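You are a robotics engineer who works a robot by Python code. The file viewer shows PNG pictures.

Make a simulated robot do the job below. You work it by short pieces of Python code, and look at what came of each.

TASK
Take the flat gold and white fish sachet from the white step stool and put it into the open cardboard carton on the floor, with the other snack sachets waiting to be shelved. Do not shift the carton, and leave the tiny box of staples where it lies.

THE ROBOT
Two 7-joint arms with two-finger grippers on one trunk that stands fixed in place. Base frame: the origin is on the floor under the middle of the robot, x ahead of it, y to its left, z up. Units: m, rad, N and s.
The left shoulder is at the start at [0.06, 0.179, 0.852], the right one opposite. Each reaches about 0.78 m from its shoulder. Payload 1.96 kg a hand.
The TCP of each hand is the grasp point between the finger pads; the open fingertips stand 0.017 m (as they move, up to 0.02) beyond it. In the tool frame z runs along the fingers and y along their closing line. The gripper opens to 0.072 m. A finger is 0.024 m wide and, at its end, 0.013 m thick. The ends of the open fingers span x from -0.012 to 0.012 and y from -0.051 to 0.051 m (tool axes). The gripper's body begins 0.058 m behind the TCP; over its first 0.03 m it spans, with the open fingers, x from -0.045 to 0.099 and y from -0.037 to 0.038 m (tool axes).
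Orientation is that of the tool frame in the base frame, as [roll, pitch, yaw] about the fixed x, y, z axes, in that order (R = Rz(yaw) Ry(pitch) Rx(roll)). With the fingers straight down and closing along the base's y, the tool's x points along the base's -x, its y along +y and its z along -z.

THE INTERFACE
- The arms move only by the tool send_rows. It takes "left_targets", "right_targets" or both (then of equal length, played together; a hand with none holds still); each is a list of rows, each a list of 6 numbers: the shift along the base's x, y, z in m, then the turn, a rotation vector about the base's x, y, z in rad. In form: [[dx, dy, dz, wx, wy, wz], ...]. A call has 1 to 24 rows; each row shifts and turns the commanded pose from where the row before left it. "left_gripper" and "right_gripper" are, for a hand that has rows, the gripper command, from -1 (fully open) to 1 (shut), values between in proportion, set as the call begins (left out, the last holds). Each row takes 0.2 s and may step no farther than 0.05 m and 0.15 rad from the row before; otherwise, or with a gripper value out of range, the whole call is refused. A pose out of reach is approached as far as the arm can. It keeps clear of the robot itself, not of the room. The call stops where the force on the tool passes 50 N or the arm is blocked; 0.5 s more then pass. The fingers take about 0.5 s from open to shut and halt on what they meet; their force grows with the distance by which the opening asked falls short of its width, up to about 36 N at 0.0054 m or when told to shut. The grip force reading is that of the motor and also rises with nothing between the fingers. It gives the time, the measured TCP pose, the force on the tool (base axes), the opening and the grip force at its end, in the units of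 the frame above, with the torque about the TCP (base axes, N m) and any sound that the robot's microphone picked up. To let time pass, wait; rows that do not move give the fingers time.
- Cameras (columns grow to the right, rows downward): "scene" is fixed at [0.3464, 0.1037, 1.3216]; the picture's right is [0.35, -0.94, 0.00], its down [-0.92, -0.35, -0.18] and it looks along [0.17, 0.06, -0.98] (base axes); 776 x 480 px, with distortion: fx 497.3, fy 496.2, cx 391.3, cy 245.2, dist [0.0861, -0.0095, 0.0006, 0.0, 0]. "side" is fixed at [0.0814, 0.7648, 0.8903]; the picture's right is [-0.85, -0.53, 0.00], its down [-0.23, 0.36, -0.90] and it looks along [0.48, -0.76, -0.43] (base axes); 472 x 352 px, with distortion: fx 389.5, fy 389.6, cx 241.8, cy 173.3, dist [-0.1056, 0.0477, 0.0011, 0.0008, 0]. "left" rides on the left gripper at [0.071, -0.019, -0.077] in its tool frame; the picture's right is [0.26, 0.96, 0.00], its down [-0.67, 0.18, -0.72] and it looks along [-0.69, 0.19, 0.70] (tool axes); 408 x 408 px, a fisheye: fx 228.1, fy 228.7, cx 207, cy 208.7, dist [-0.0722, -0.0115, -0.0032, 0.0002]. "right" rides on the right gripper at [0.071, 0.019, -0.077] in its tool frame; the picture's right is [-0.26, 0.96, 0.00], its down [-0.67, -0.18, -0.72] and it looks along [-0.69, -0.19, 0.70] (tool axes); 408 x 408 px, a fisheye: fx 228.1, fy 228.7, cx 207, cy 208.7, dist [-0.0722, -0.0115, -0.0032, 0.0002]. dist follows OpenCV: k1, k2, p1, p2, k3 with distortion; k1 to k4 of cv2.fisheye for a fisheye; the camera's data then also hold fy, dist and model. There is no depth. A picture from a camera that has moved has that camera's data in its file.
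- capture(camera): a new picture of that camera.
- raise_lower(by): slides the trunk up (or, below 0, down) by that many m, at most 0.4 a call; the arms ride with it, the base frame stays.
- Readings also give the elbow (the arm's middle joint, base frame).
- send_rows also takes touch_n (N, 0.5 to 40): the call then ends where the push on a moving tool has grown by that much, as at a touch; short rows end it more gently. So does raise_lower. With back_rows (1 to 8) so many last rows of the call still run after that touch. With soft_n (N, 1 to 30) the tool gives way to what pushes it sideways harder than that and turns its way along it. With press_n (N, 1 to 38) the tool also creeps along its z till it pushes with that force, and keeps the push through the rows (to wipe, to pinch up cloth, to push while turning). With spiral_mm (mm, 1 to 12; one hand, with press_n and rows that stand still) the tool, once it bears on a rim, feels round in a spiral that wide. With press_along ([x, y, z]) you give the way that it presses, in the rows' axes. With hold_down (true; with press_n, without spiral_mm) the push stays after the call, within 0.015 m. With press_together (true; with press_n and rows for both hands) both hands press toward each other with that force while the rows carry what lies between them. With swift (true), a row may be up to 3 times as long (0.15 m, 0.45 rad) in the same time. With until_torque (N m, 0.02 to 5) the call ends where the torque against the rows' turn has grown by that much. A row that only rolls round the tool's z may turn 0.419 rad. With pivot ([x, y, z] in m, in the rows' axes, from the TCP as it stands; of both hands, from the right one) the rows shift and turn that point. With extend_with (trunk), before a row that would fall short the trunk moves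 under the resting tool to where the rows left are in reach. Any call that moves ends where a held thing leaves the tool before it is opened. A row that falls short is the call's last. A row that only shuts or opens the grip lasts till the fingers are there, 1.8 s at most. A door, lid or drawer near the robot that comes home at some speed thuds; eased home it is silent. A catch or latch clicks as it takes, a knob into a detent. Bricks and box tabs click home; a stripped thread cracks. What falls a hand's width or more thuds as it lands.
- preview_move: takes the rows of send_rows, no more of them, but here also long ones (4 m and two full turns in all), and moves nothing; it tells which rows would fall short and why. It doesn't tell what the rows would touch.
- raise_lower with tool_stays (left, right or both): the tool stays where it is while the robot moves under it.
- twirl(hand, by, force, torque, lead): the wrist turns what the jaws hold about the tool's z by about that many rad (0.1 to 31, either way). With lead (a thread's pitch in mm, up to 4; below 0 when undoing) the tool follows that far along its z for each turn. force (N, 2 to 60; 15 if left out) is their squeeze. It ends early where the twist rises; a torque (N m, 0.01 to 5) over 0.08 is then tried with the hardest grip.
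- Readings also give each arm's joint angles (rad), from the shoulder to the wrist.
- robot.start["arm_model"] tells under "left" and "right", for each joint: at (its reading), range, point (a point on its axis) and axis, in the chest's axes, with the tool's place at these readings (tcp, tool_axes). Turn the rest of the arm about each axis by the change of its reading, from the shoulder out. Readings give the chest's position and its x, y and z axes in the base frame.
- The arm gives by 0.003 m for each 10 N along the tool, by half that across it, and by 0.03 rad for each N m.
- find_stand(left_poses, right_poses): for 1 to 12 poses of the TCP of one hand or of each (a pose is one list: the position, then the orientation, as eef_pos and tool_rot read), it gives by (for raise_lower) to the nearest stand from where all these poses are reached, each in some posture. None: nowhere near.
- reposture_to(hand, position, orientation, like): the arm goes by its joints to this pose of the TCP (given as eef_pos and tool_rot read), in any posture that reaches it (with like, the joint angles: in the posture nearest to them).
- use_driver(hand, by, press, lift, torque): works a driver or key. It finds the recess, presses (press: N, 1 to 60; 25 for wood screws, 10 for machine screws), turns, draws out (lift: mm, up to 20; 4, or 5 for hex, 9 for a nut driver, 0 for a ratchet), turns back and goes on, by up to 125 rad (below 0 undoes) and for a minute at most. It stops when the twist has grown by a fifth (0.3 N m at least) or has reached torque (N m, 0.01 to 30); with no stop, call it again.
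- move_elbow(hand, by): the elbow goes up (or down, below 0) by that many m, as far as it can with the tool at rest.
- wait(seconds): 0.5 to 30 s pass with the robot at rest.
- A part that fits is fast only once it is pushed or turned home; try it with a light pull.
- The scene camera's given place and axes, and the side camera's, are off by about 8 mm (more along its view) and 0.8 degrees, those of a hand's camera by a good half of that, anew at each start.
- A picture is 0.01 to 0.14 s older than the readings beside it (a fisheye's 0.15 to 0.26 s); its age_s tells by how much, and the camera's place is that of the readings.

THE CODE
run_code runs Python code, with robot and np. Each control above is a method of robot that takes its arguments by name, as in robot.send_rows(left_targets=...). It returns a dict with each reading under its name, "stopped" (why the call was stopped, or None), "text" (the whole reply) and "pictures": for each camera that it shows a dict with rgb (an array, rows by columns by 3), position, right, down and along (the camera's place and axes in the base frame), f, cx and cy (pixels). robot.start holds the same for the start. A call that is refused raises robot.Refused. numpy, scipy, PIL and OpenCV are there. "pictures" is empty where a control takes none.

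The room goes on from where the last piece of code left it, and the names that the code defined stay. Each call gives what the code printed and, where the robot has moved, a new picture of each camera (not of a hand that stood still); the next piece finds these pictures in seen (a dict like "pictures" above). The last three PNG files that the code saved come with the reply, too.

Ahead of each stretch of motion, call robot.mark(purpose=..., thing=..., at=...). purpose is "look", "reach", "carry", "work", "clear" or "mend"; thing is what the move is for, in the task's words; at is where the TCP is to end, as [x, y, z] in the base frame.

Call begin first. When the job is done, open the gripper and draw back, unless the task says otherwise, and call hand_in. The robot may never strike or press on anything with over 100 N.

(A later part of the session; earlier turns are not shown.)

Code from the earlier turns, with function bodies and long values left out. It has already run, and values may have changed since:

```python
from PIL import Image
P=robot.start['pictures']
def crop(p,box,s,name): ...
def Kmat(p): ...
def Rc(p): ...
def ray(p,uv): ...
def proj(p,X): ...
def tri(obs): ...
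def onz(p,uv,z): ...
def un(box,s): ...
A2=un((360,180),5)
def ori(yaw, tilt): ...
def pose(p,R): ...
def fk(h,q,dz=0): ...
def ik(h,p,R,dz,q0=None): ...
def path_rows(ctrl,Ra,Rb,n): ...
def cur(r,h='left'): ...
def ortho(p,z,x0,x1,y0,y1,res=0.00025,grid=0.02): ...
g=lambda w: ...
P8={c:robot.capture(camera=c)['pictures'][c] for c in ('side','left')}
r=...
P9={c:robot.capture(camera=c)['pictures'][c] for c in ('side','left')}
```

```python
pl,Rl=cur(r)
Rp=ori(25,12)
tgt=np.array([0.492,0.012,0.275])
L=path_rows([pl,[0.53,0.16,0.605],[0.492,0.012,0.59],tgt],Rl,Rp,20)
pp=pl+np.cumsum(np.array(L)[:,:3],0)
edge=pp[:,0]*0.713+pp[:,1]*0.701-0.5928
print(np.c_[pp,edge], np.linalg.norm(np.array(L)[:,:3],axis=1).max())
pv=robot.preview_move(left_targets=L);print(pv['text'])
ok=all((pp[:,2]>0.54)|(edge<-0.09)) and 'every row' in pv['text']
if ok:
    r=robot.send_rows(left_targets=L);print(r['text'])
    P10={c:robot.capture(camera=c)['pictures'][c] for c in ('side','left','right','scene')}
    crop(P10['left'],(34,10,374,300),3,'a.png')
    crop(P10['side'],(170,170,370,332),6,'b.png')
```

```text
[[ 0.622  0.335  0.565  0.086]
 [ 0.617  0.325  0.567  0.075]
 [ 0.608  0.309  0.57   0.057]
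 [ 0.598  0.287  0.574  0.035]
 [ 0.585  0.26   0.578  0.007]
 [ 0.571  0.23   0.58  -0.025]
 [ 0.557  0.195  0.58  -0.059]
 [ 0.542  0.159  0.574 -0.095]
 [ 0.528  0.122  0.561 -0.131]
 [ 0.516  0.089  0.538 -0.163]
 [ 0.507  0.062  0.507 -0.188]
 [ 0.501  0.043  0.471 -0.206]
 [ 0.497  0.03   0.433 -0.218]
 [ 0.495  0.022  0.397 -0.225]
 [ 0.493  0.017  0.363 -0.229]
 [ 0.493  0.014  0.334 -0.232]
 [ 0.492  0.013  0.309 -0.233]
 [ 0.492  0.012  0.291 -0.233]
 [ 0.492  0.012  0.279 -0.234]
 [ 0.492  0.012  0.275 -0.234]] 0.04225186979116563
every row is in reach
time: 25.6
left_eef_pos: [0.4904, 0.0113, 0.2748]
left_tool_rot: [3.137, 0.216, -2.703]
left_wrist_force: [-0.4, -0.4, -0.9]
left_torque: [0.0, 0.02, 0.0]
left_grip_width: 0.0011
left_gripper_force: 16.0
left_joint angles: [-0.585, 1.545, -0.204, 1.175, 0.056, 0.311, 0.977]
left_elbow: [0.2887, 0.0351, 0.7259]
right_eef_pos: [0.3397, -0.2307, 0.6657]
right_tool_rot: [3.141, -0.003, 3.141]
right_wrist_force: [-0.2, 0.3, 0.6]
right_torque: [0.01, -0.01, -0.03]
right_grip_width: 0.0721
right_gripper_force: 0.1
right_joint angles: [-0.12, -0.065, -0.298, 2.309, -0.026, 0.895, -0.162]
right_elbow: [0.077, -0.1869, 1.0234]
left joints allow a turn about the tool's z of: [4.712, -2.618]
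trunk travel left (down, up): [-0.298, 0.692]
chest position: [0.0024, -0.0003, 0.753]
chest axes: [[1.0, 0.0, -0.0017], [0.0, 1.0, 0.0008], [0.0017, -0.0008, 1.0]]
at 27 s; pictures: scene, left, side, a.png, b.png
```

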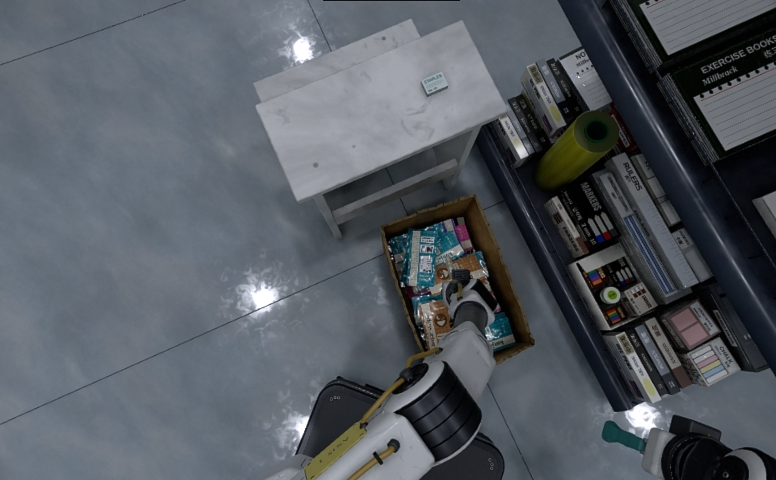

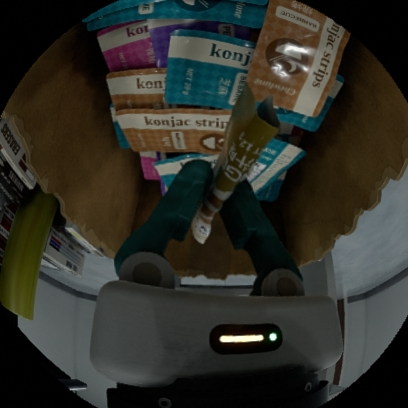

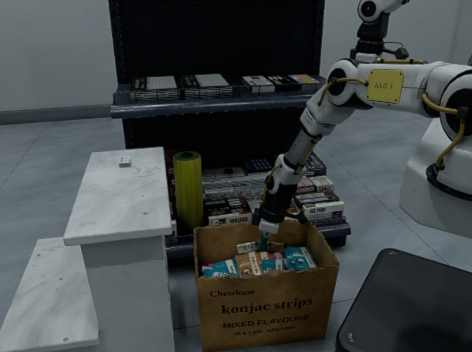

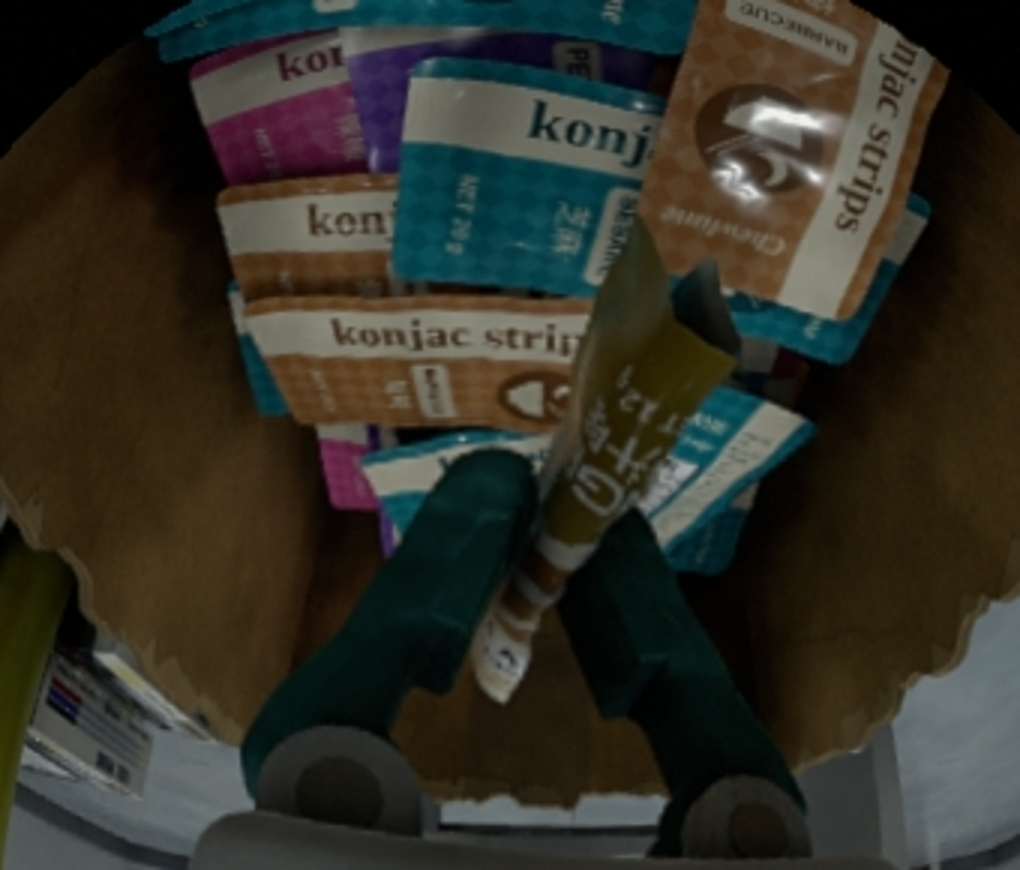

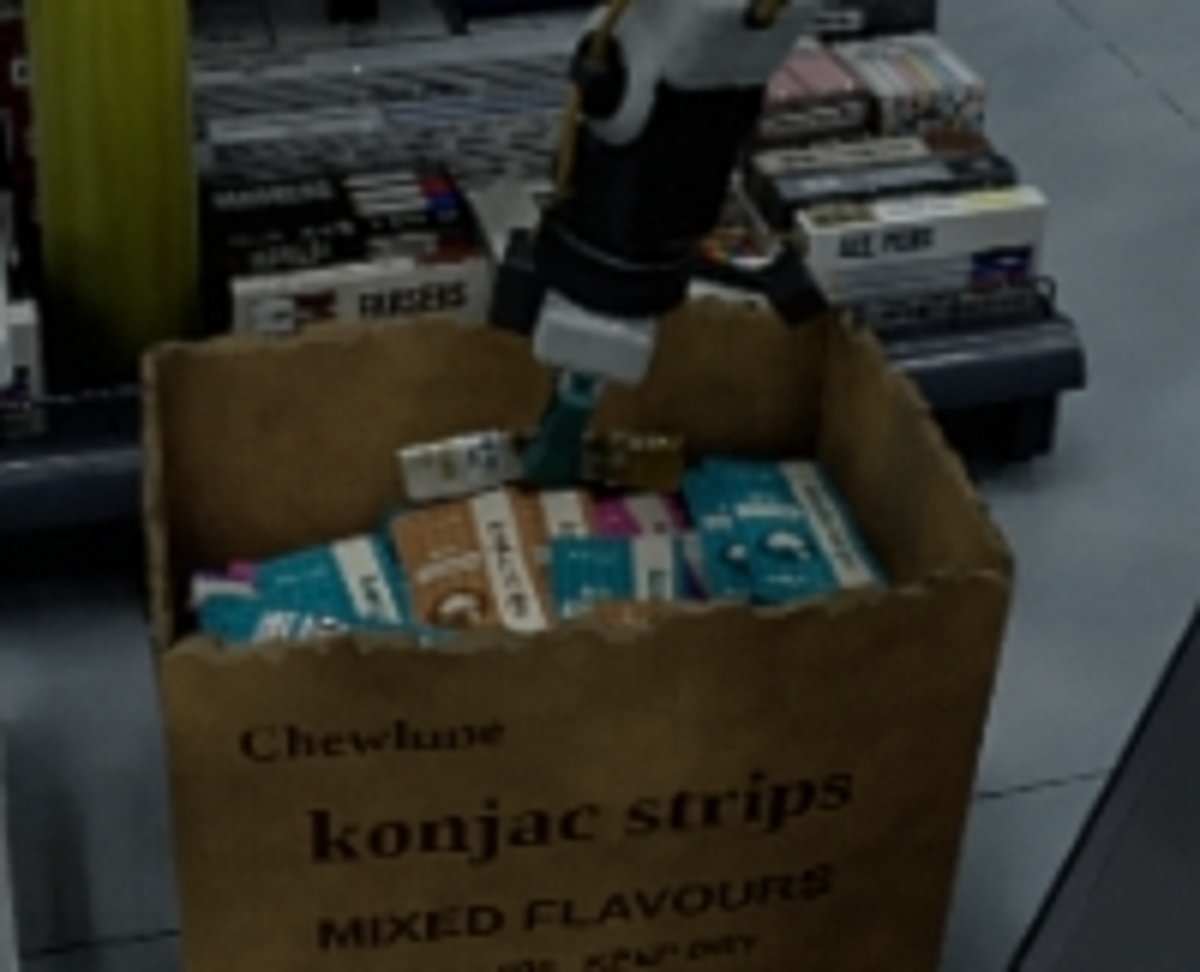

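```python
G=un((34,10),3)
for k,(a,b) in {'teal fr':(G(390,277),A2(540,535)),'teal nr':(G(413,58),A2(563,672)),'teal fl':(G(848,368),A2(260,590)),'brownTop fl':(G(852,324),A2(297,620)),'brownTop fr':(G(632,262),A2(437,596)),'brown nr':(G(242,302),A2(632,478)),'brown fr':(G(296,423),A2(572,370)),'tealtop':(G(817,425),A2(215,527)),'logo':(G(540,396),A2(417,467)),'logo2':(G(765,142),A2(403,702))}.items():
    print(k,*tri([(P10['left'],a),(P['scene'],b)]))
Image.fromarray(ortho(P['scene'],0.19,0.33,0.68,-0.16,0.19,res=0.0004,grid=0.04)).save('a.png')
```

```text
teal fr [ 0.513 -0.019  0.186] [0.0003, 0.0003]
teal nr [ 0.458 -0.05   0.185] [0.001, 0.001]
teal fl [0.445 0.091 0.184] [0.0009, 0.0009]
brownTop fl [0.436 0.071 0.192] [0.0006, 0.0006]
brownTop fr [0.467 0.017 0.198] [0.0017, 0.0017]
brown nr [ 0.555 -0.051  0.173] [0.0011, 0.0011]
brown fr [ 0.594 -0.011  0.169] [0.0003, 0.0003]
tealtop [0.468 0.12  0.169] [0.0028, 0.0028]
logo [0.525 0.042 0.177] [0.0009, 0.0009]
logo2 [0.42  0.014 0.195] [0.0013, 0.0013]
at 27 s; pictures: a.png
```

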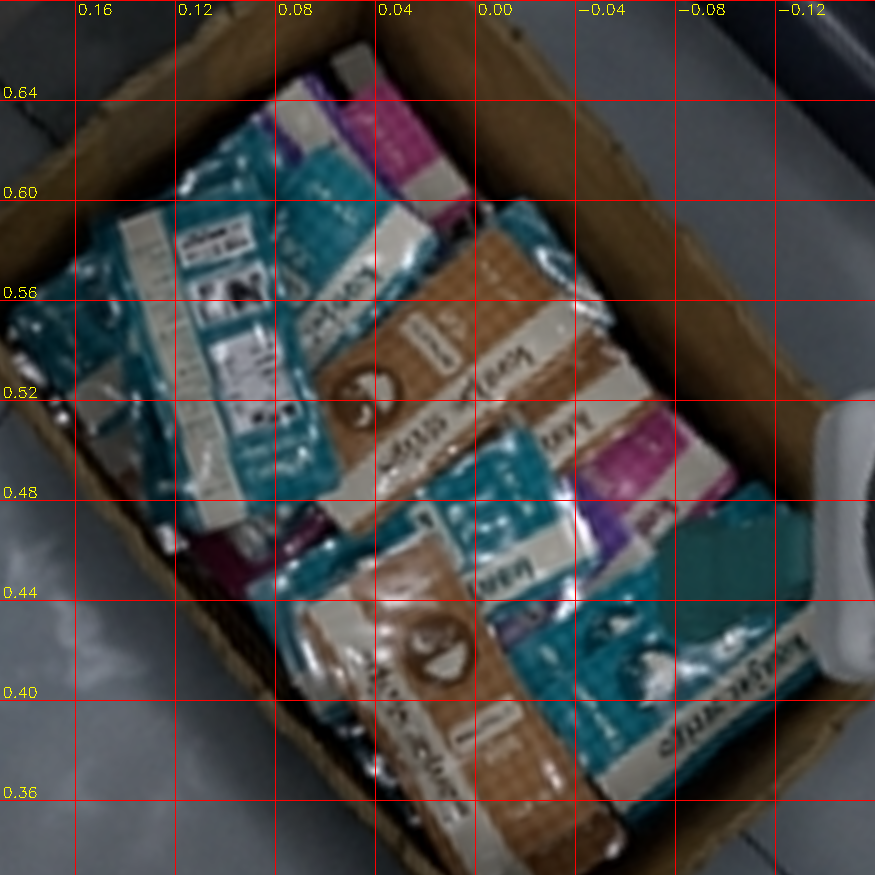

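```python
pl,Rl=cur(r)
tgt=np.array([0.5,0.008,0.213])
robot.mark(purpose='carry',thing='fish sachet',at=tgt.tolist())
d=(tgt-pl)/13
L=[list(d)+[0,0,0]]*13
print(robot.preview_move(left_targets=L)['text'])
r=robot.send_rows(left_targets=L,touch_n=2.5);print(r['text'])
P11={c:robot.capture(camera=c)['pictures'][c] for c in ('side','left')}
crop(P11['left'],(34,10,374,300),3,'a.png')
crop(P11['side'],(170,170,370,332),6,'b.png')
```

```text
every row is in reach
time: 29.8
left_eef_pos: [0.4981, 0.0067, 0.2115]
left_tool_rot: [3.137, 0.216, -2.703]
left_wrist_force: [0.2, -0.7, 0.4]
left_torque: [-0.02, 0.0, 0.01]
left_grip_width: 0.0011
left_gripper_force: 17.3
left_joint angles: [-0.552, 1.862, -0.227, 0.733, 0.063, 0.435, 1.012]
left_elbow: [0.2758, 0.058, 0.6426]
right_eef_pos: [0.3397, -0.2306, 0.6658]
right_tool_rot: [3.141, -0.003, 3.141]
right_wrist_force: [-0.1, 0.1, -0.2]
right_torque: [0.0, -0.02, 0.01]
right_grip_width: 0.0721
right_gripper_force: 0.1
right_joint angles: [-0.12, -0.065, -0.298, 2.309, -0.026, 0.895, -0.162]
right_elbow: [0.077, -0.1869, 1.0234]
left joints allow a turn about the tool's z of: [4.363, -1.571]
trunk travel left (down, up): [-0.298, 0.692]
chest position: [0.0024, -0.0002, 0.753]
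chest axes: [[1.0, 0.0, -0.0016], [0.0, 1.0, 0.0007], [0.0016, -0.0007, 1.0]]
at 30 s; pictures: scene, left, side, a.png, b.png
```

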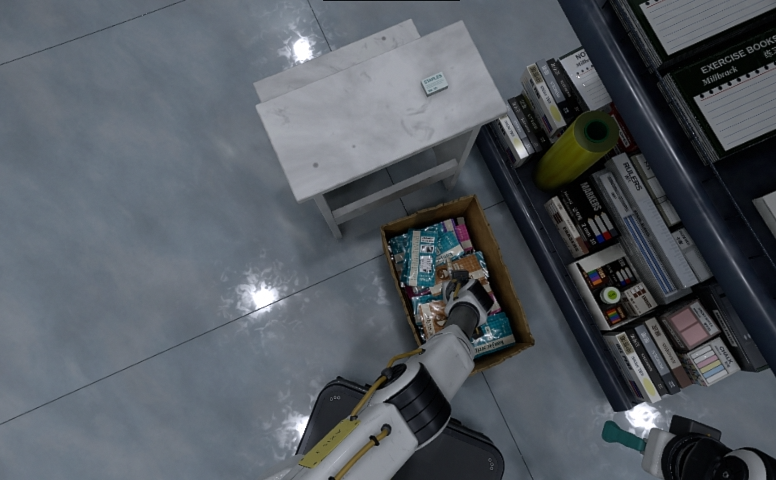

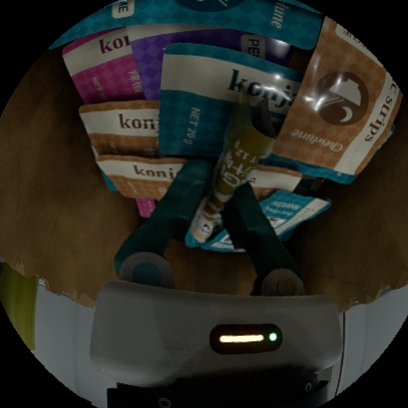

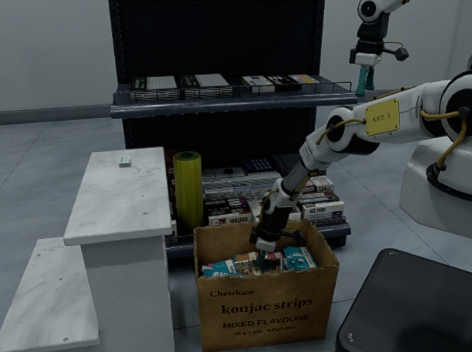

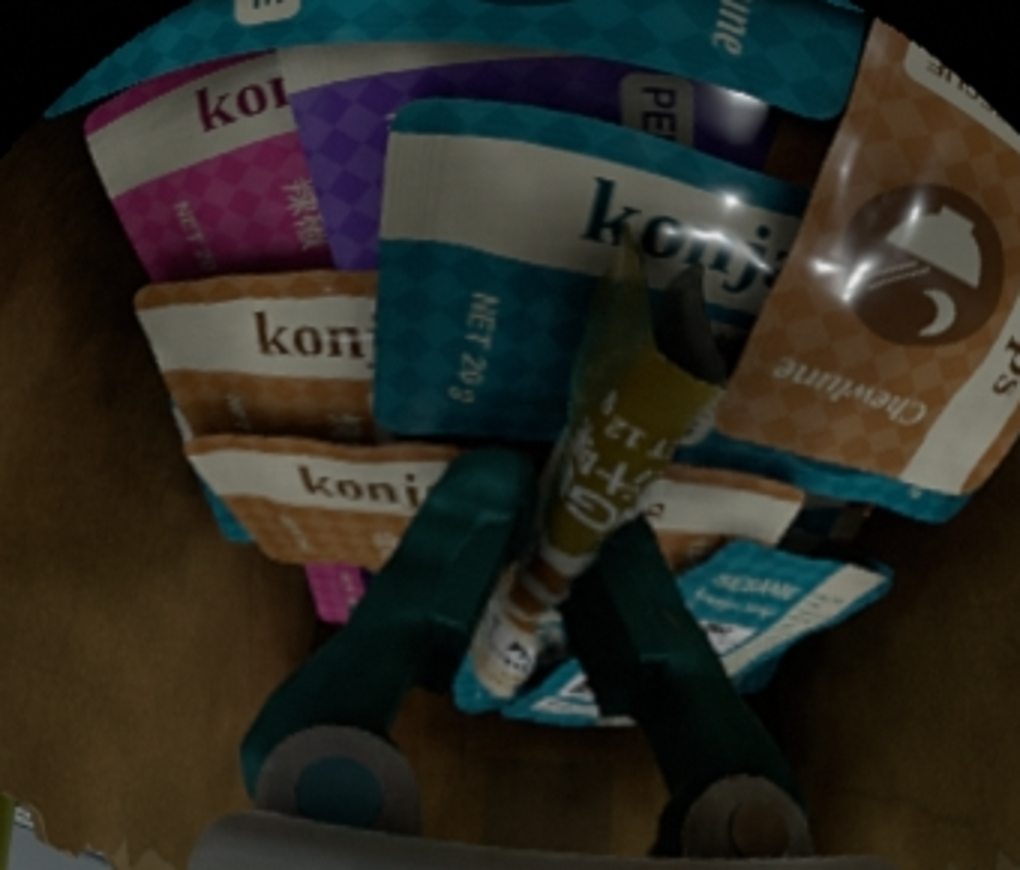

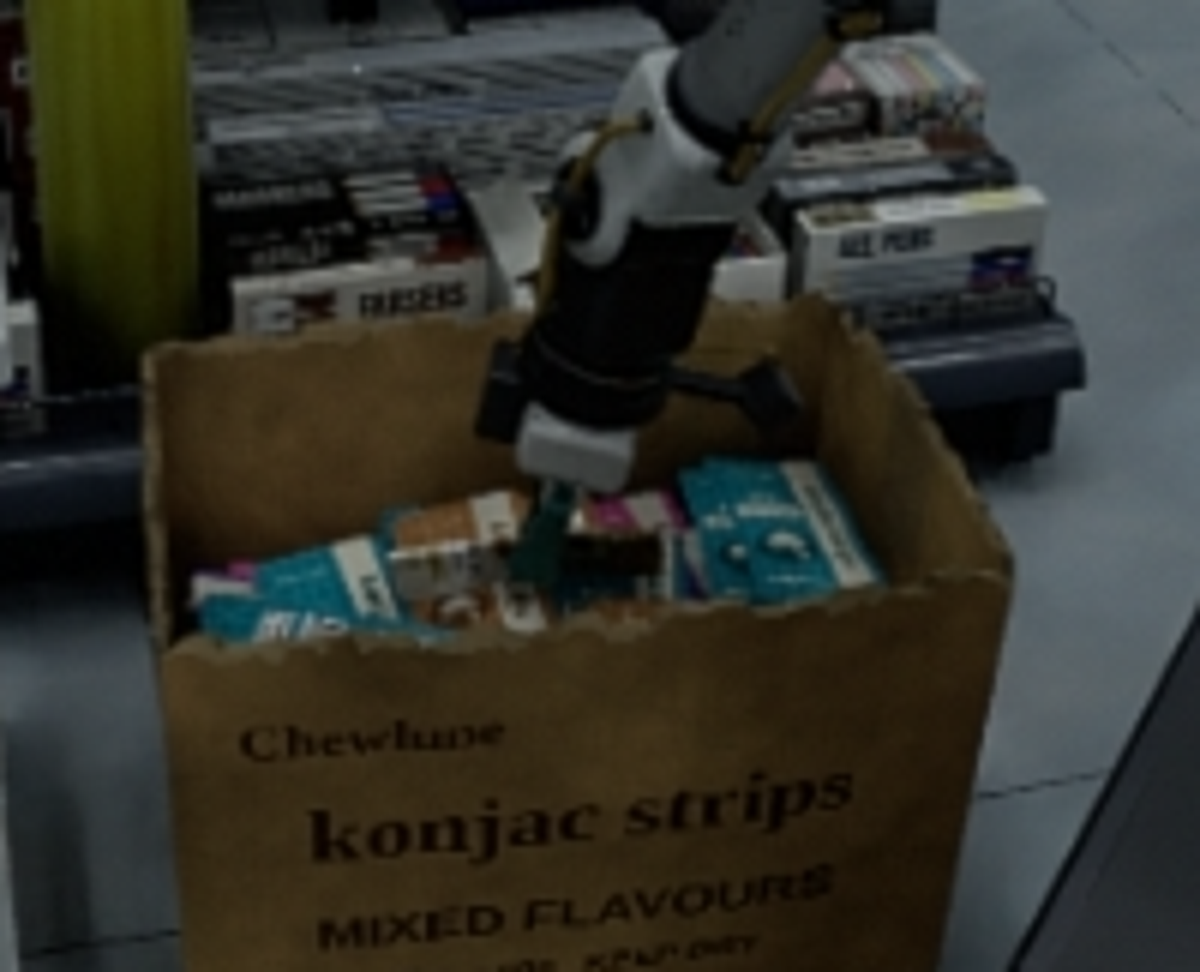

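```python
robot.mark(purpose='clear',thing='fish sachet',at=[0.42,0.1,0.56])
r=robot.send_rows(left_targets=[[0]*6,[0,0,0.001,0,0,0],[0,0,0.002,0,0,0],[0,0,0.003,0,0,0],[0,0,0.006,0,0,0]],left_gripper=-1);print(r['text'])
P12={c:robot.capture(camera=c)['pictures'][c] for c in ('side','left')}
crop(P12['left'],(34,10,374,300),3,'a.png')
```

```text
time: 32.4
left_eef_pos: [0.4996, 0.0068, 0.2244]
left_tool_rot: [3.135, 0.215, -2.703]
left_wrist_force: [0.2, 0.0, 0.5]
left_torque: [0.0, 0.01, 0.01]
left_grip_width: 0.0721
left_gripper_force: 0.1
left_joint angles: [-0.559, 1.798, -0.222, 0.826, 0.063, 0.41, 1.002]
left_elbow: [0.2822, 0.0492, 0.6616]
right_eef_pos: [0.3397, -0.2307, 0.6657]
right_tool_rot: [3.141, -0.003, 3.141]
right_wrist_force: [-0.2, -0.2, -0.7]
right_torque: [0.01, -0.03, 0.02]
right_grip_width: 0.0721
right_gripper_force: 0.1
right_joint angles: [-0.12, -0.065, -0.298, 2.309, -0.026, 0.895, -0.162]
right_elbow: [0.077, -0.1869, 1.0234]
left joints allow a turn about the tool's z of: [4.538, -2.269]
trunk travel left (down, up): [-0.298, 0.692]
chest position: [0.0024, -0.0003, 0.753]
chest axes: [[1.0, 0.0, -0.0016], [0.0, 1.0, 0.0007], [0.0016, -0.0007, 1.0]]
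at 33 s; pictures: scene, left, side, a.png
```

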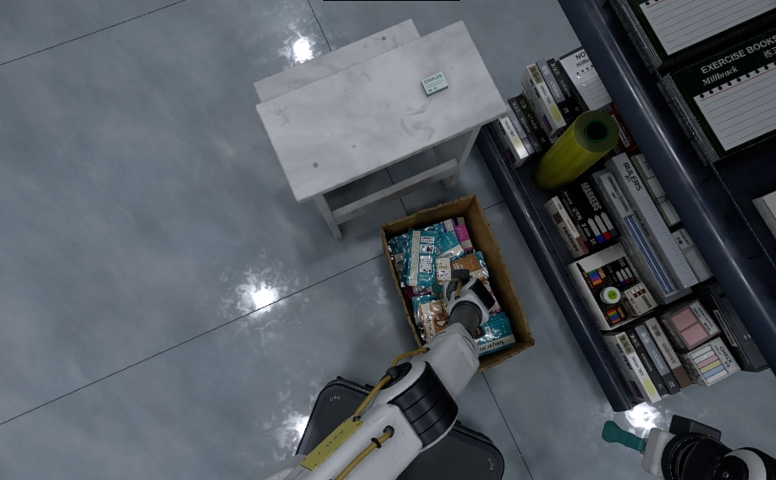

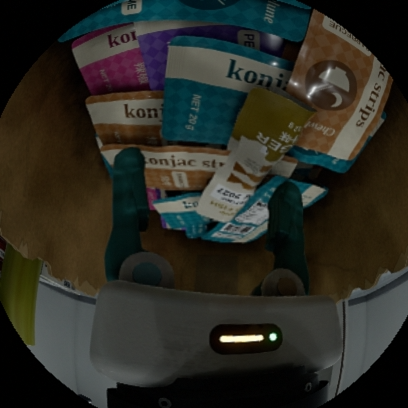

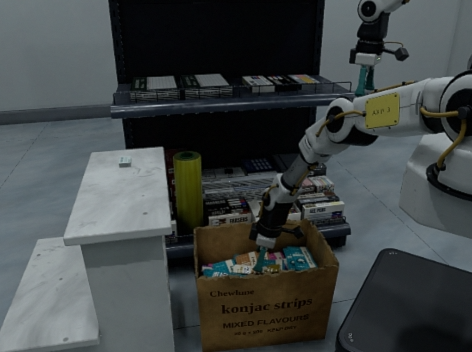

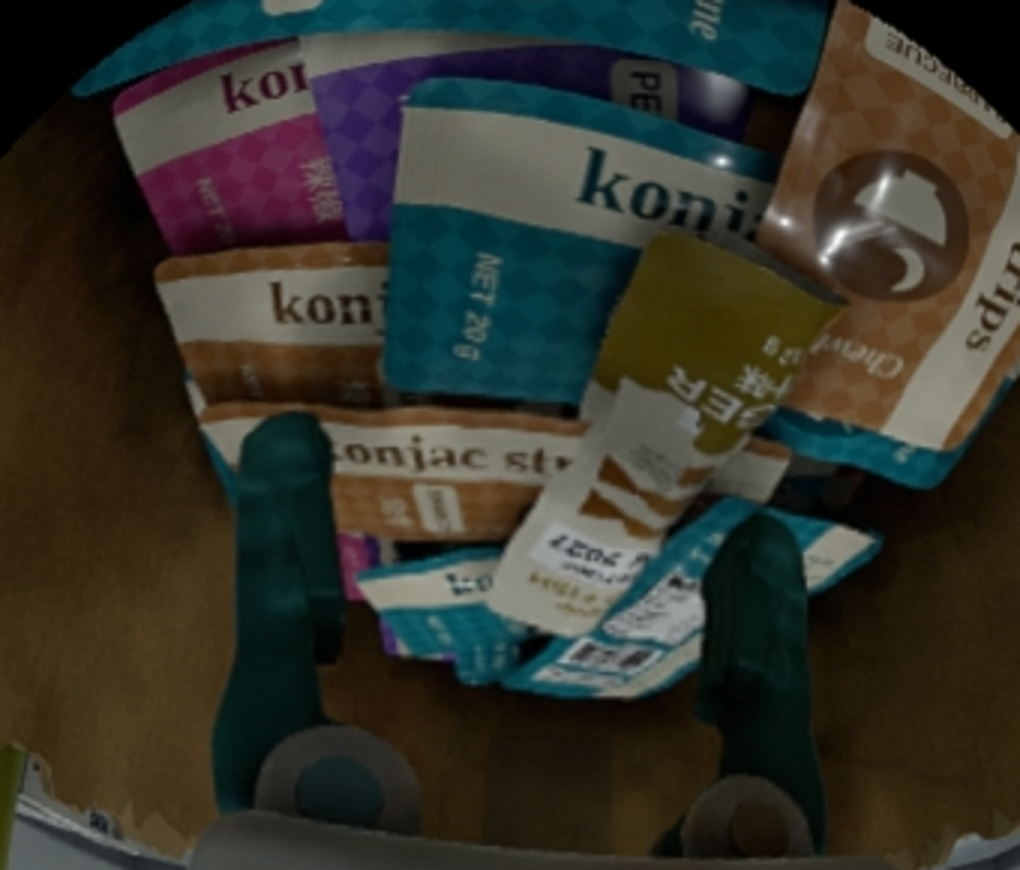

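```python
pl,Rl=cur(r)
tgt=np.array([0.40,0.13,0.5])
robot.mark(purpose='clear',thing='fish sachet',at=tgt.tolist())
L=path_rows([pl,pl+[-0.01,0,0.2],tgt],Rl,Rl,12)
pv=robot.preview_move(left_targets=L);print(pv['text'])
if 'every row' in pv['text']:
    r=robot.send_rows(left_targets=L);print(r['text'])
P13={c:robot.capture(camera=c)['pictures'][c] for c in ('side','left','scene')}
crop(P13['scene'],(360,180,560,400),5,'a.png')
d=np.abs(P13['scene']['rgb'].astype(int)-P['scene']['rgb']).clip(0,85)*3
Image.fromarray(d.astype(np.uint8)).resize((1552,960)).save('b.png')
```

```text
every row is in reach
time: 35.6
left_eef_pos: [0.4004, 0.1294, 0.5009]
left_tool_rot: [3.135, 0.215, -2.703]
left_wrist_force: [0.8, -0.8, -0.2]
left_torque: [0.02, -0.01, 0.04]
left_grip_width: 0.0721
left_gripper_force: 0.1
left_joint angles: [-0.463, 0.557, -0.257, 2.244, -0.035, 0.192, 0.726]
left_elbow: [0.2171, 0.1082, 0.9671]
right_eef_pos: [0.3397, -0.2304, 0.6659]
right_tool_rot: [3.141, -0.003, 3.141]
right_wrist_force: [-0.1, -0.5, 0.3]
right_torque: [-0.03, -0.02, 0.02]
right_grip_width: 0.0721
right_gripper_force: 0.0
right_joint angles: [-0.122, -0.063, -0.298, 2.307, -0.024, 0.895, -0.162]
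right_elbow: [0.077, -0.1869, 1.0234]
left joints allow a turn about the tool's z of: [4.712, -3.316]
trunk travel left (down, up): [-0.298, 0.692]
chest position: [0.0021, 0.0, 0.753]
chest axes: [[1.0, 0.0, -0.0013], [0.0, 1.0, 0.0003], [0.0013, -0.0003, 1.0]]
at 36 s; pictures: scene, left, side, a.png, b.png
```

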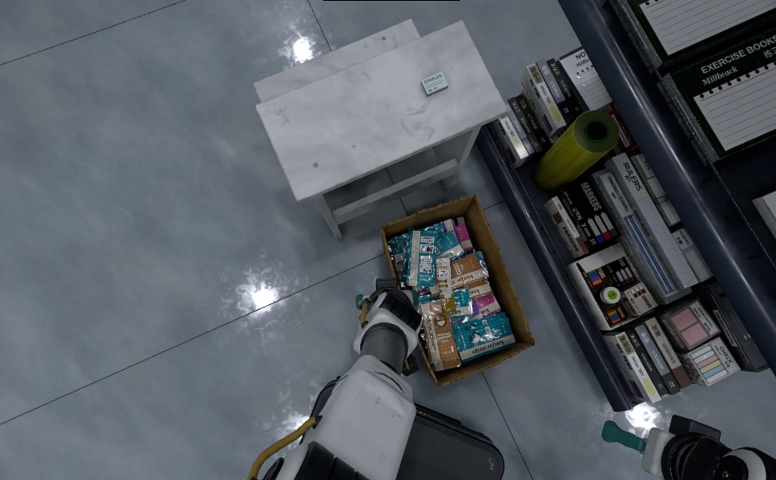

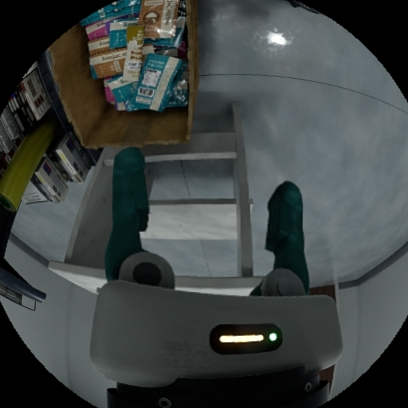

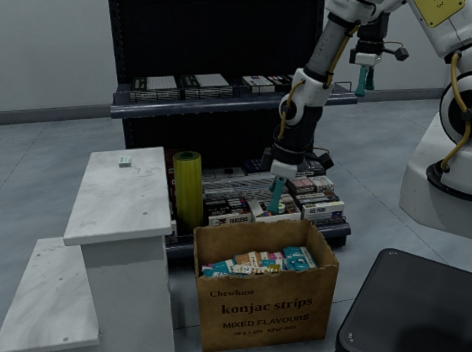

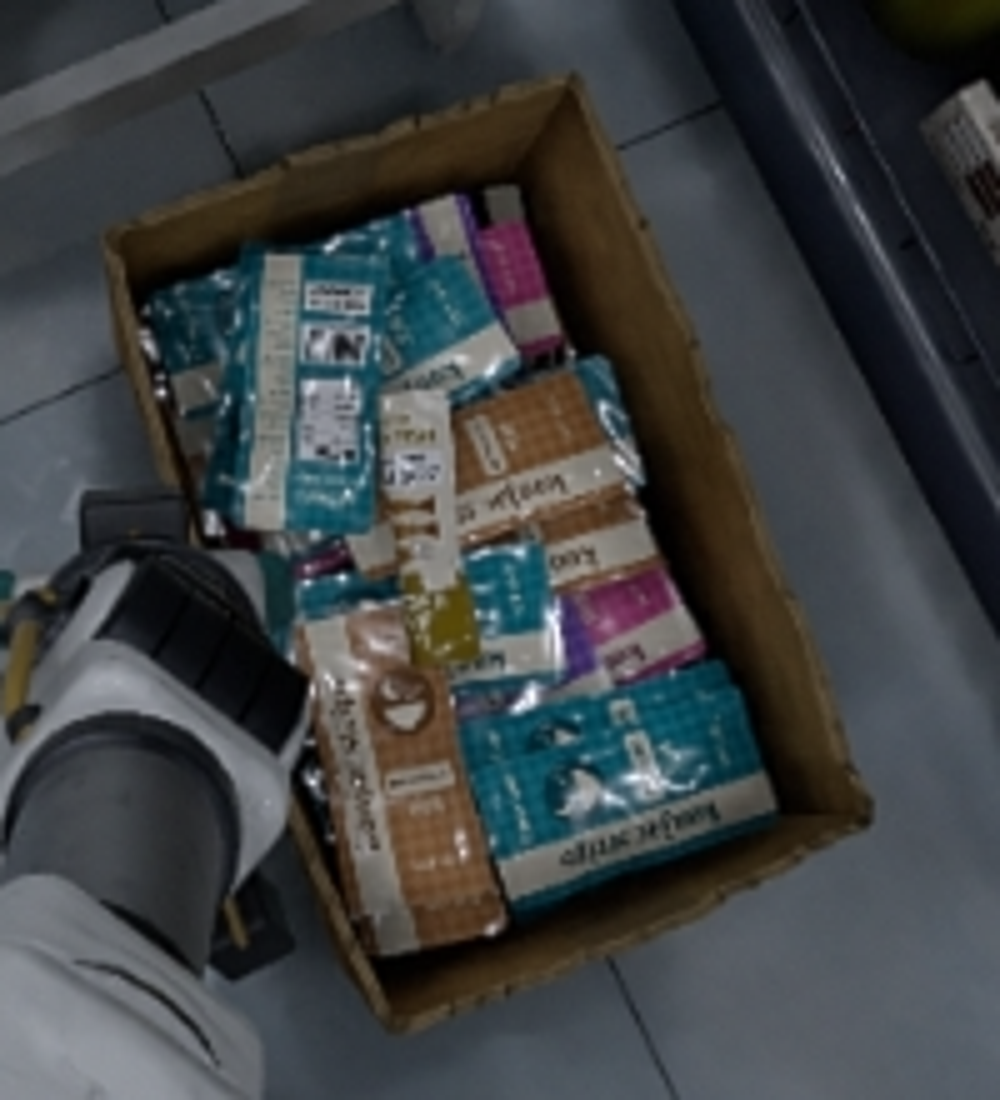

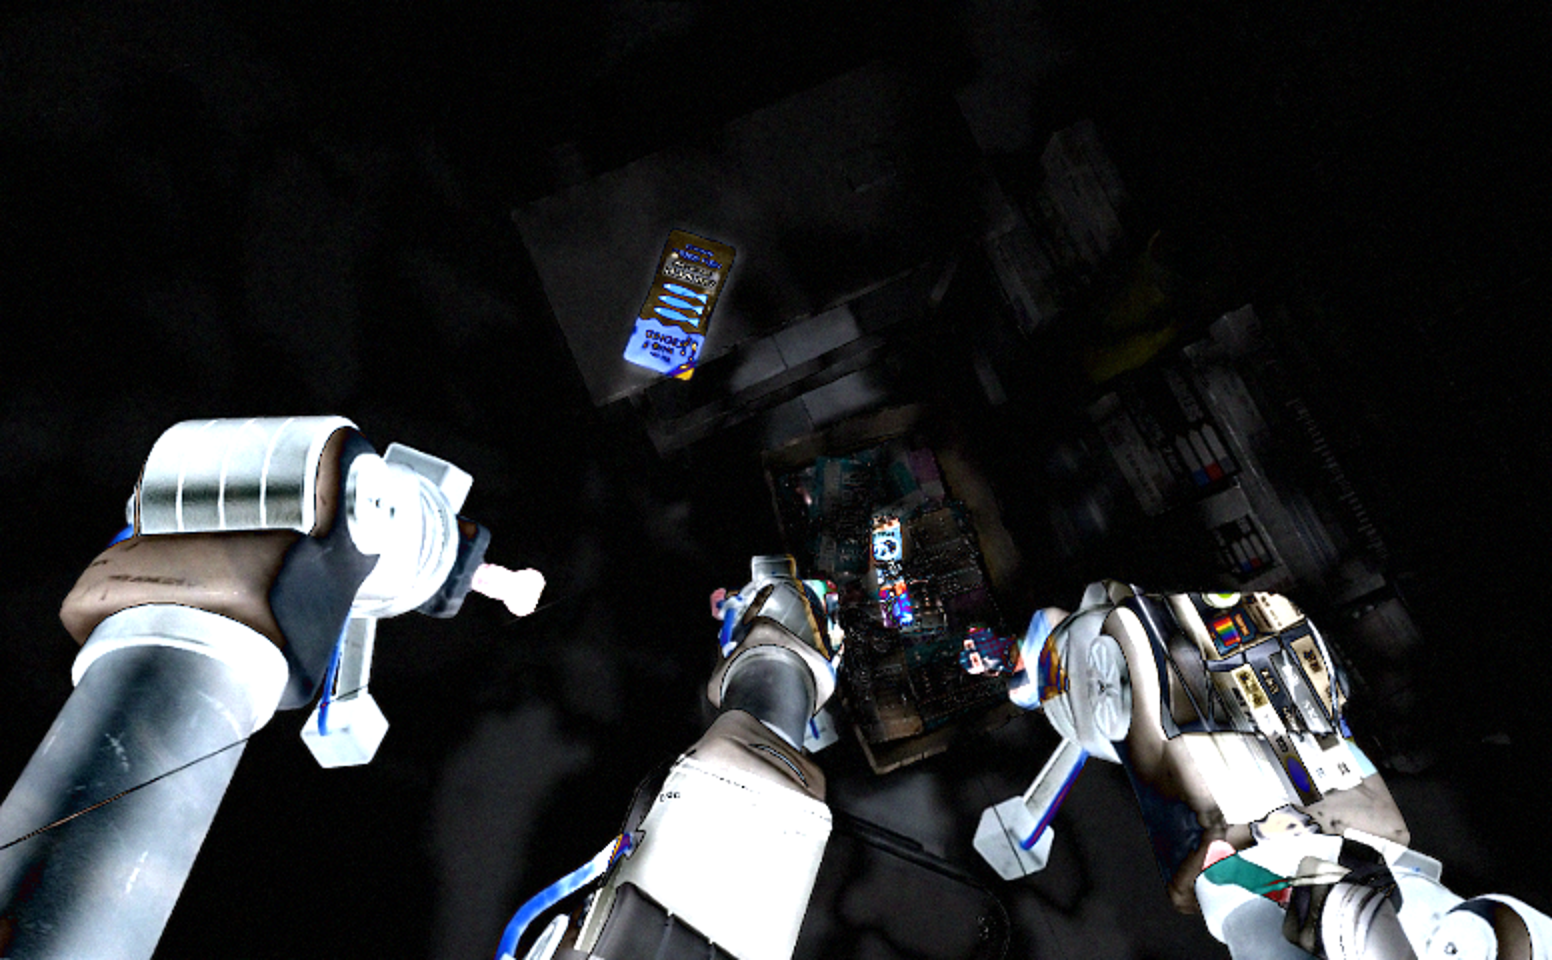

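Request:
hand_in()

```text
Handed in.
```

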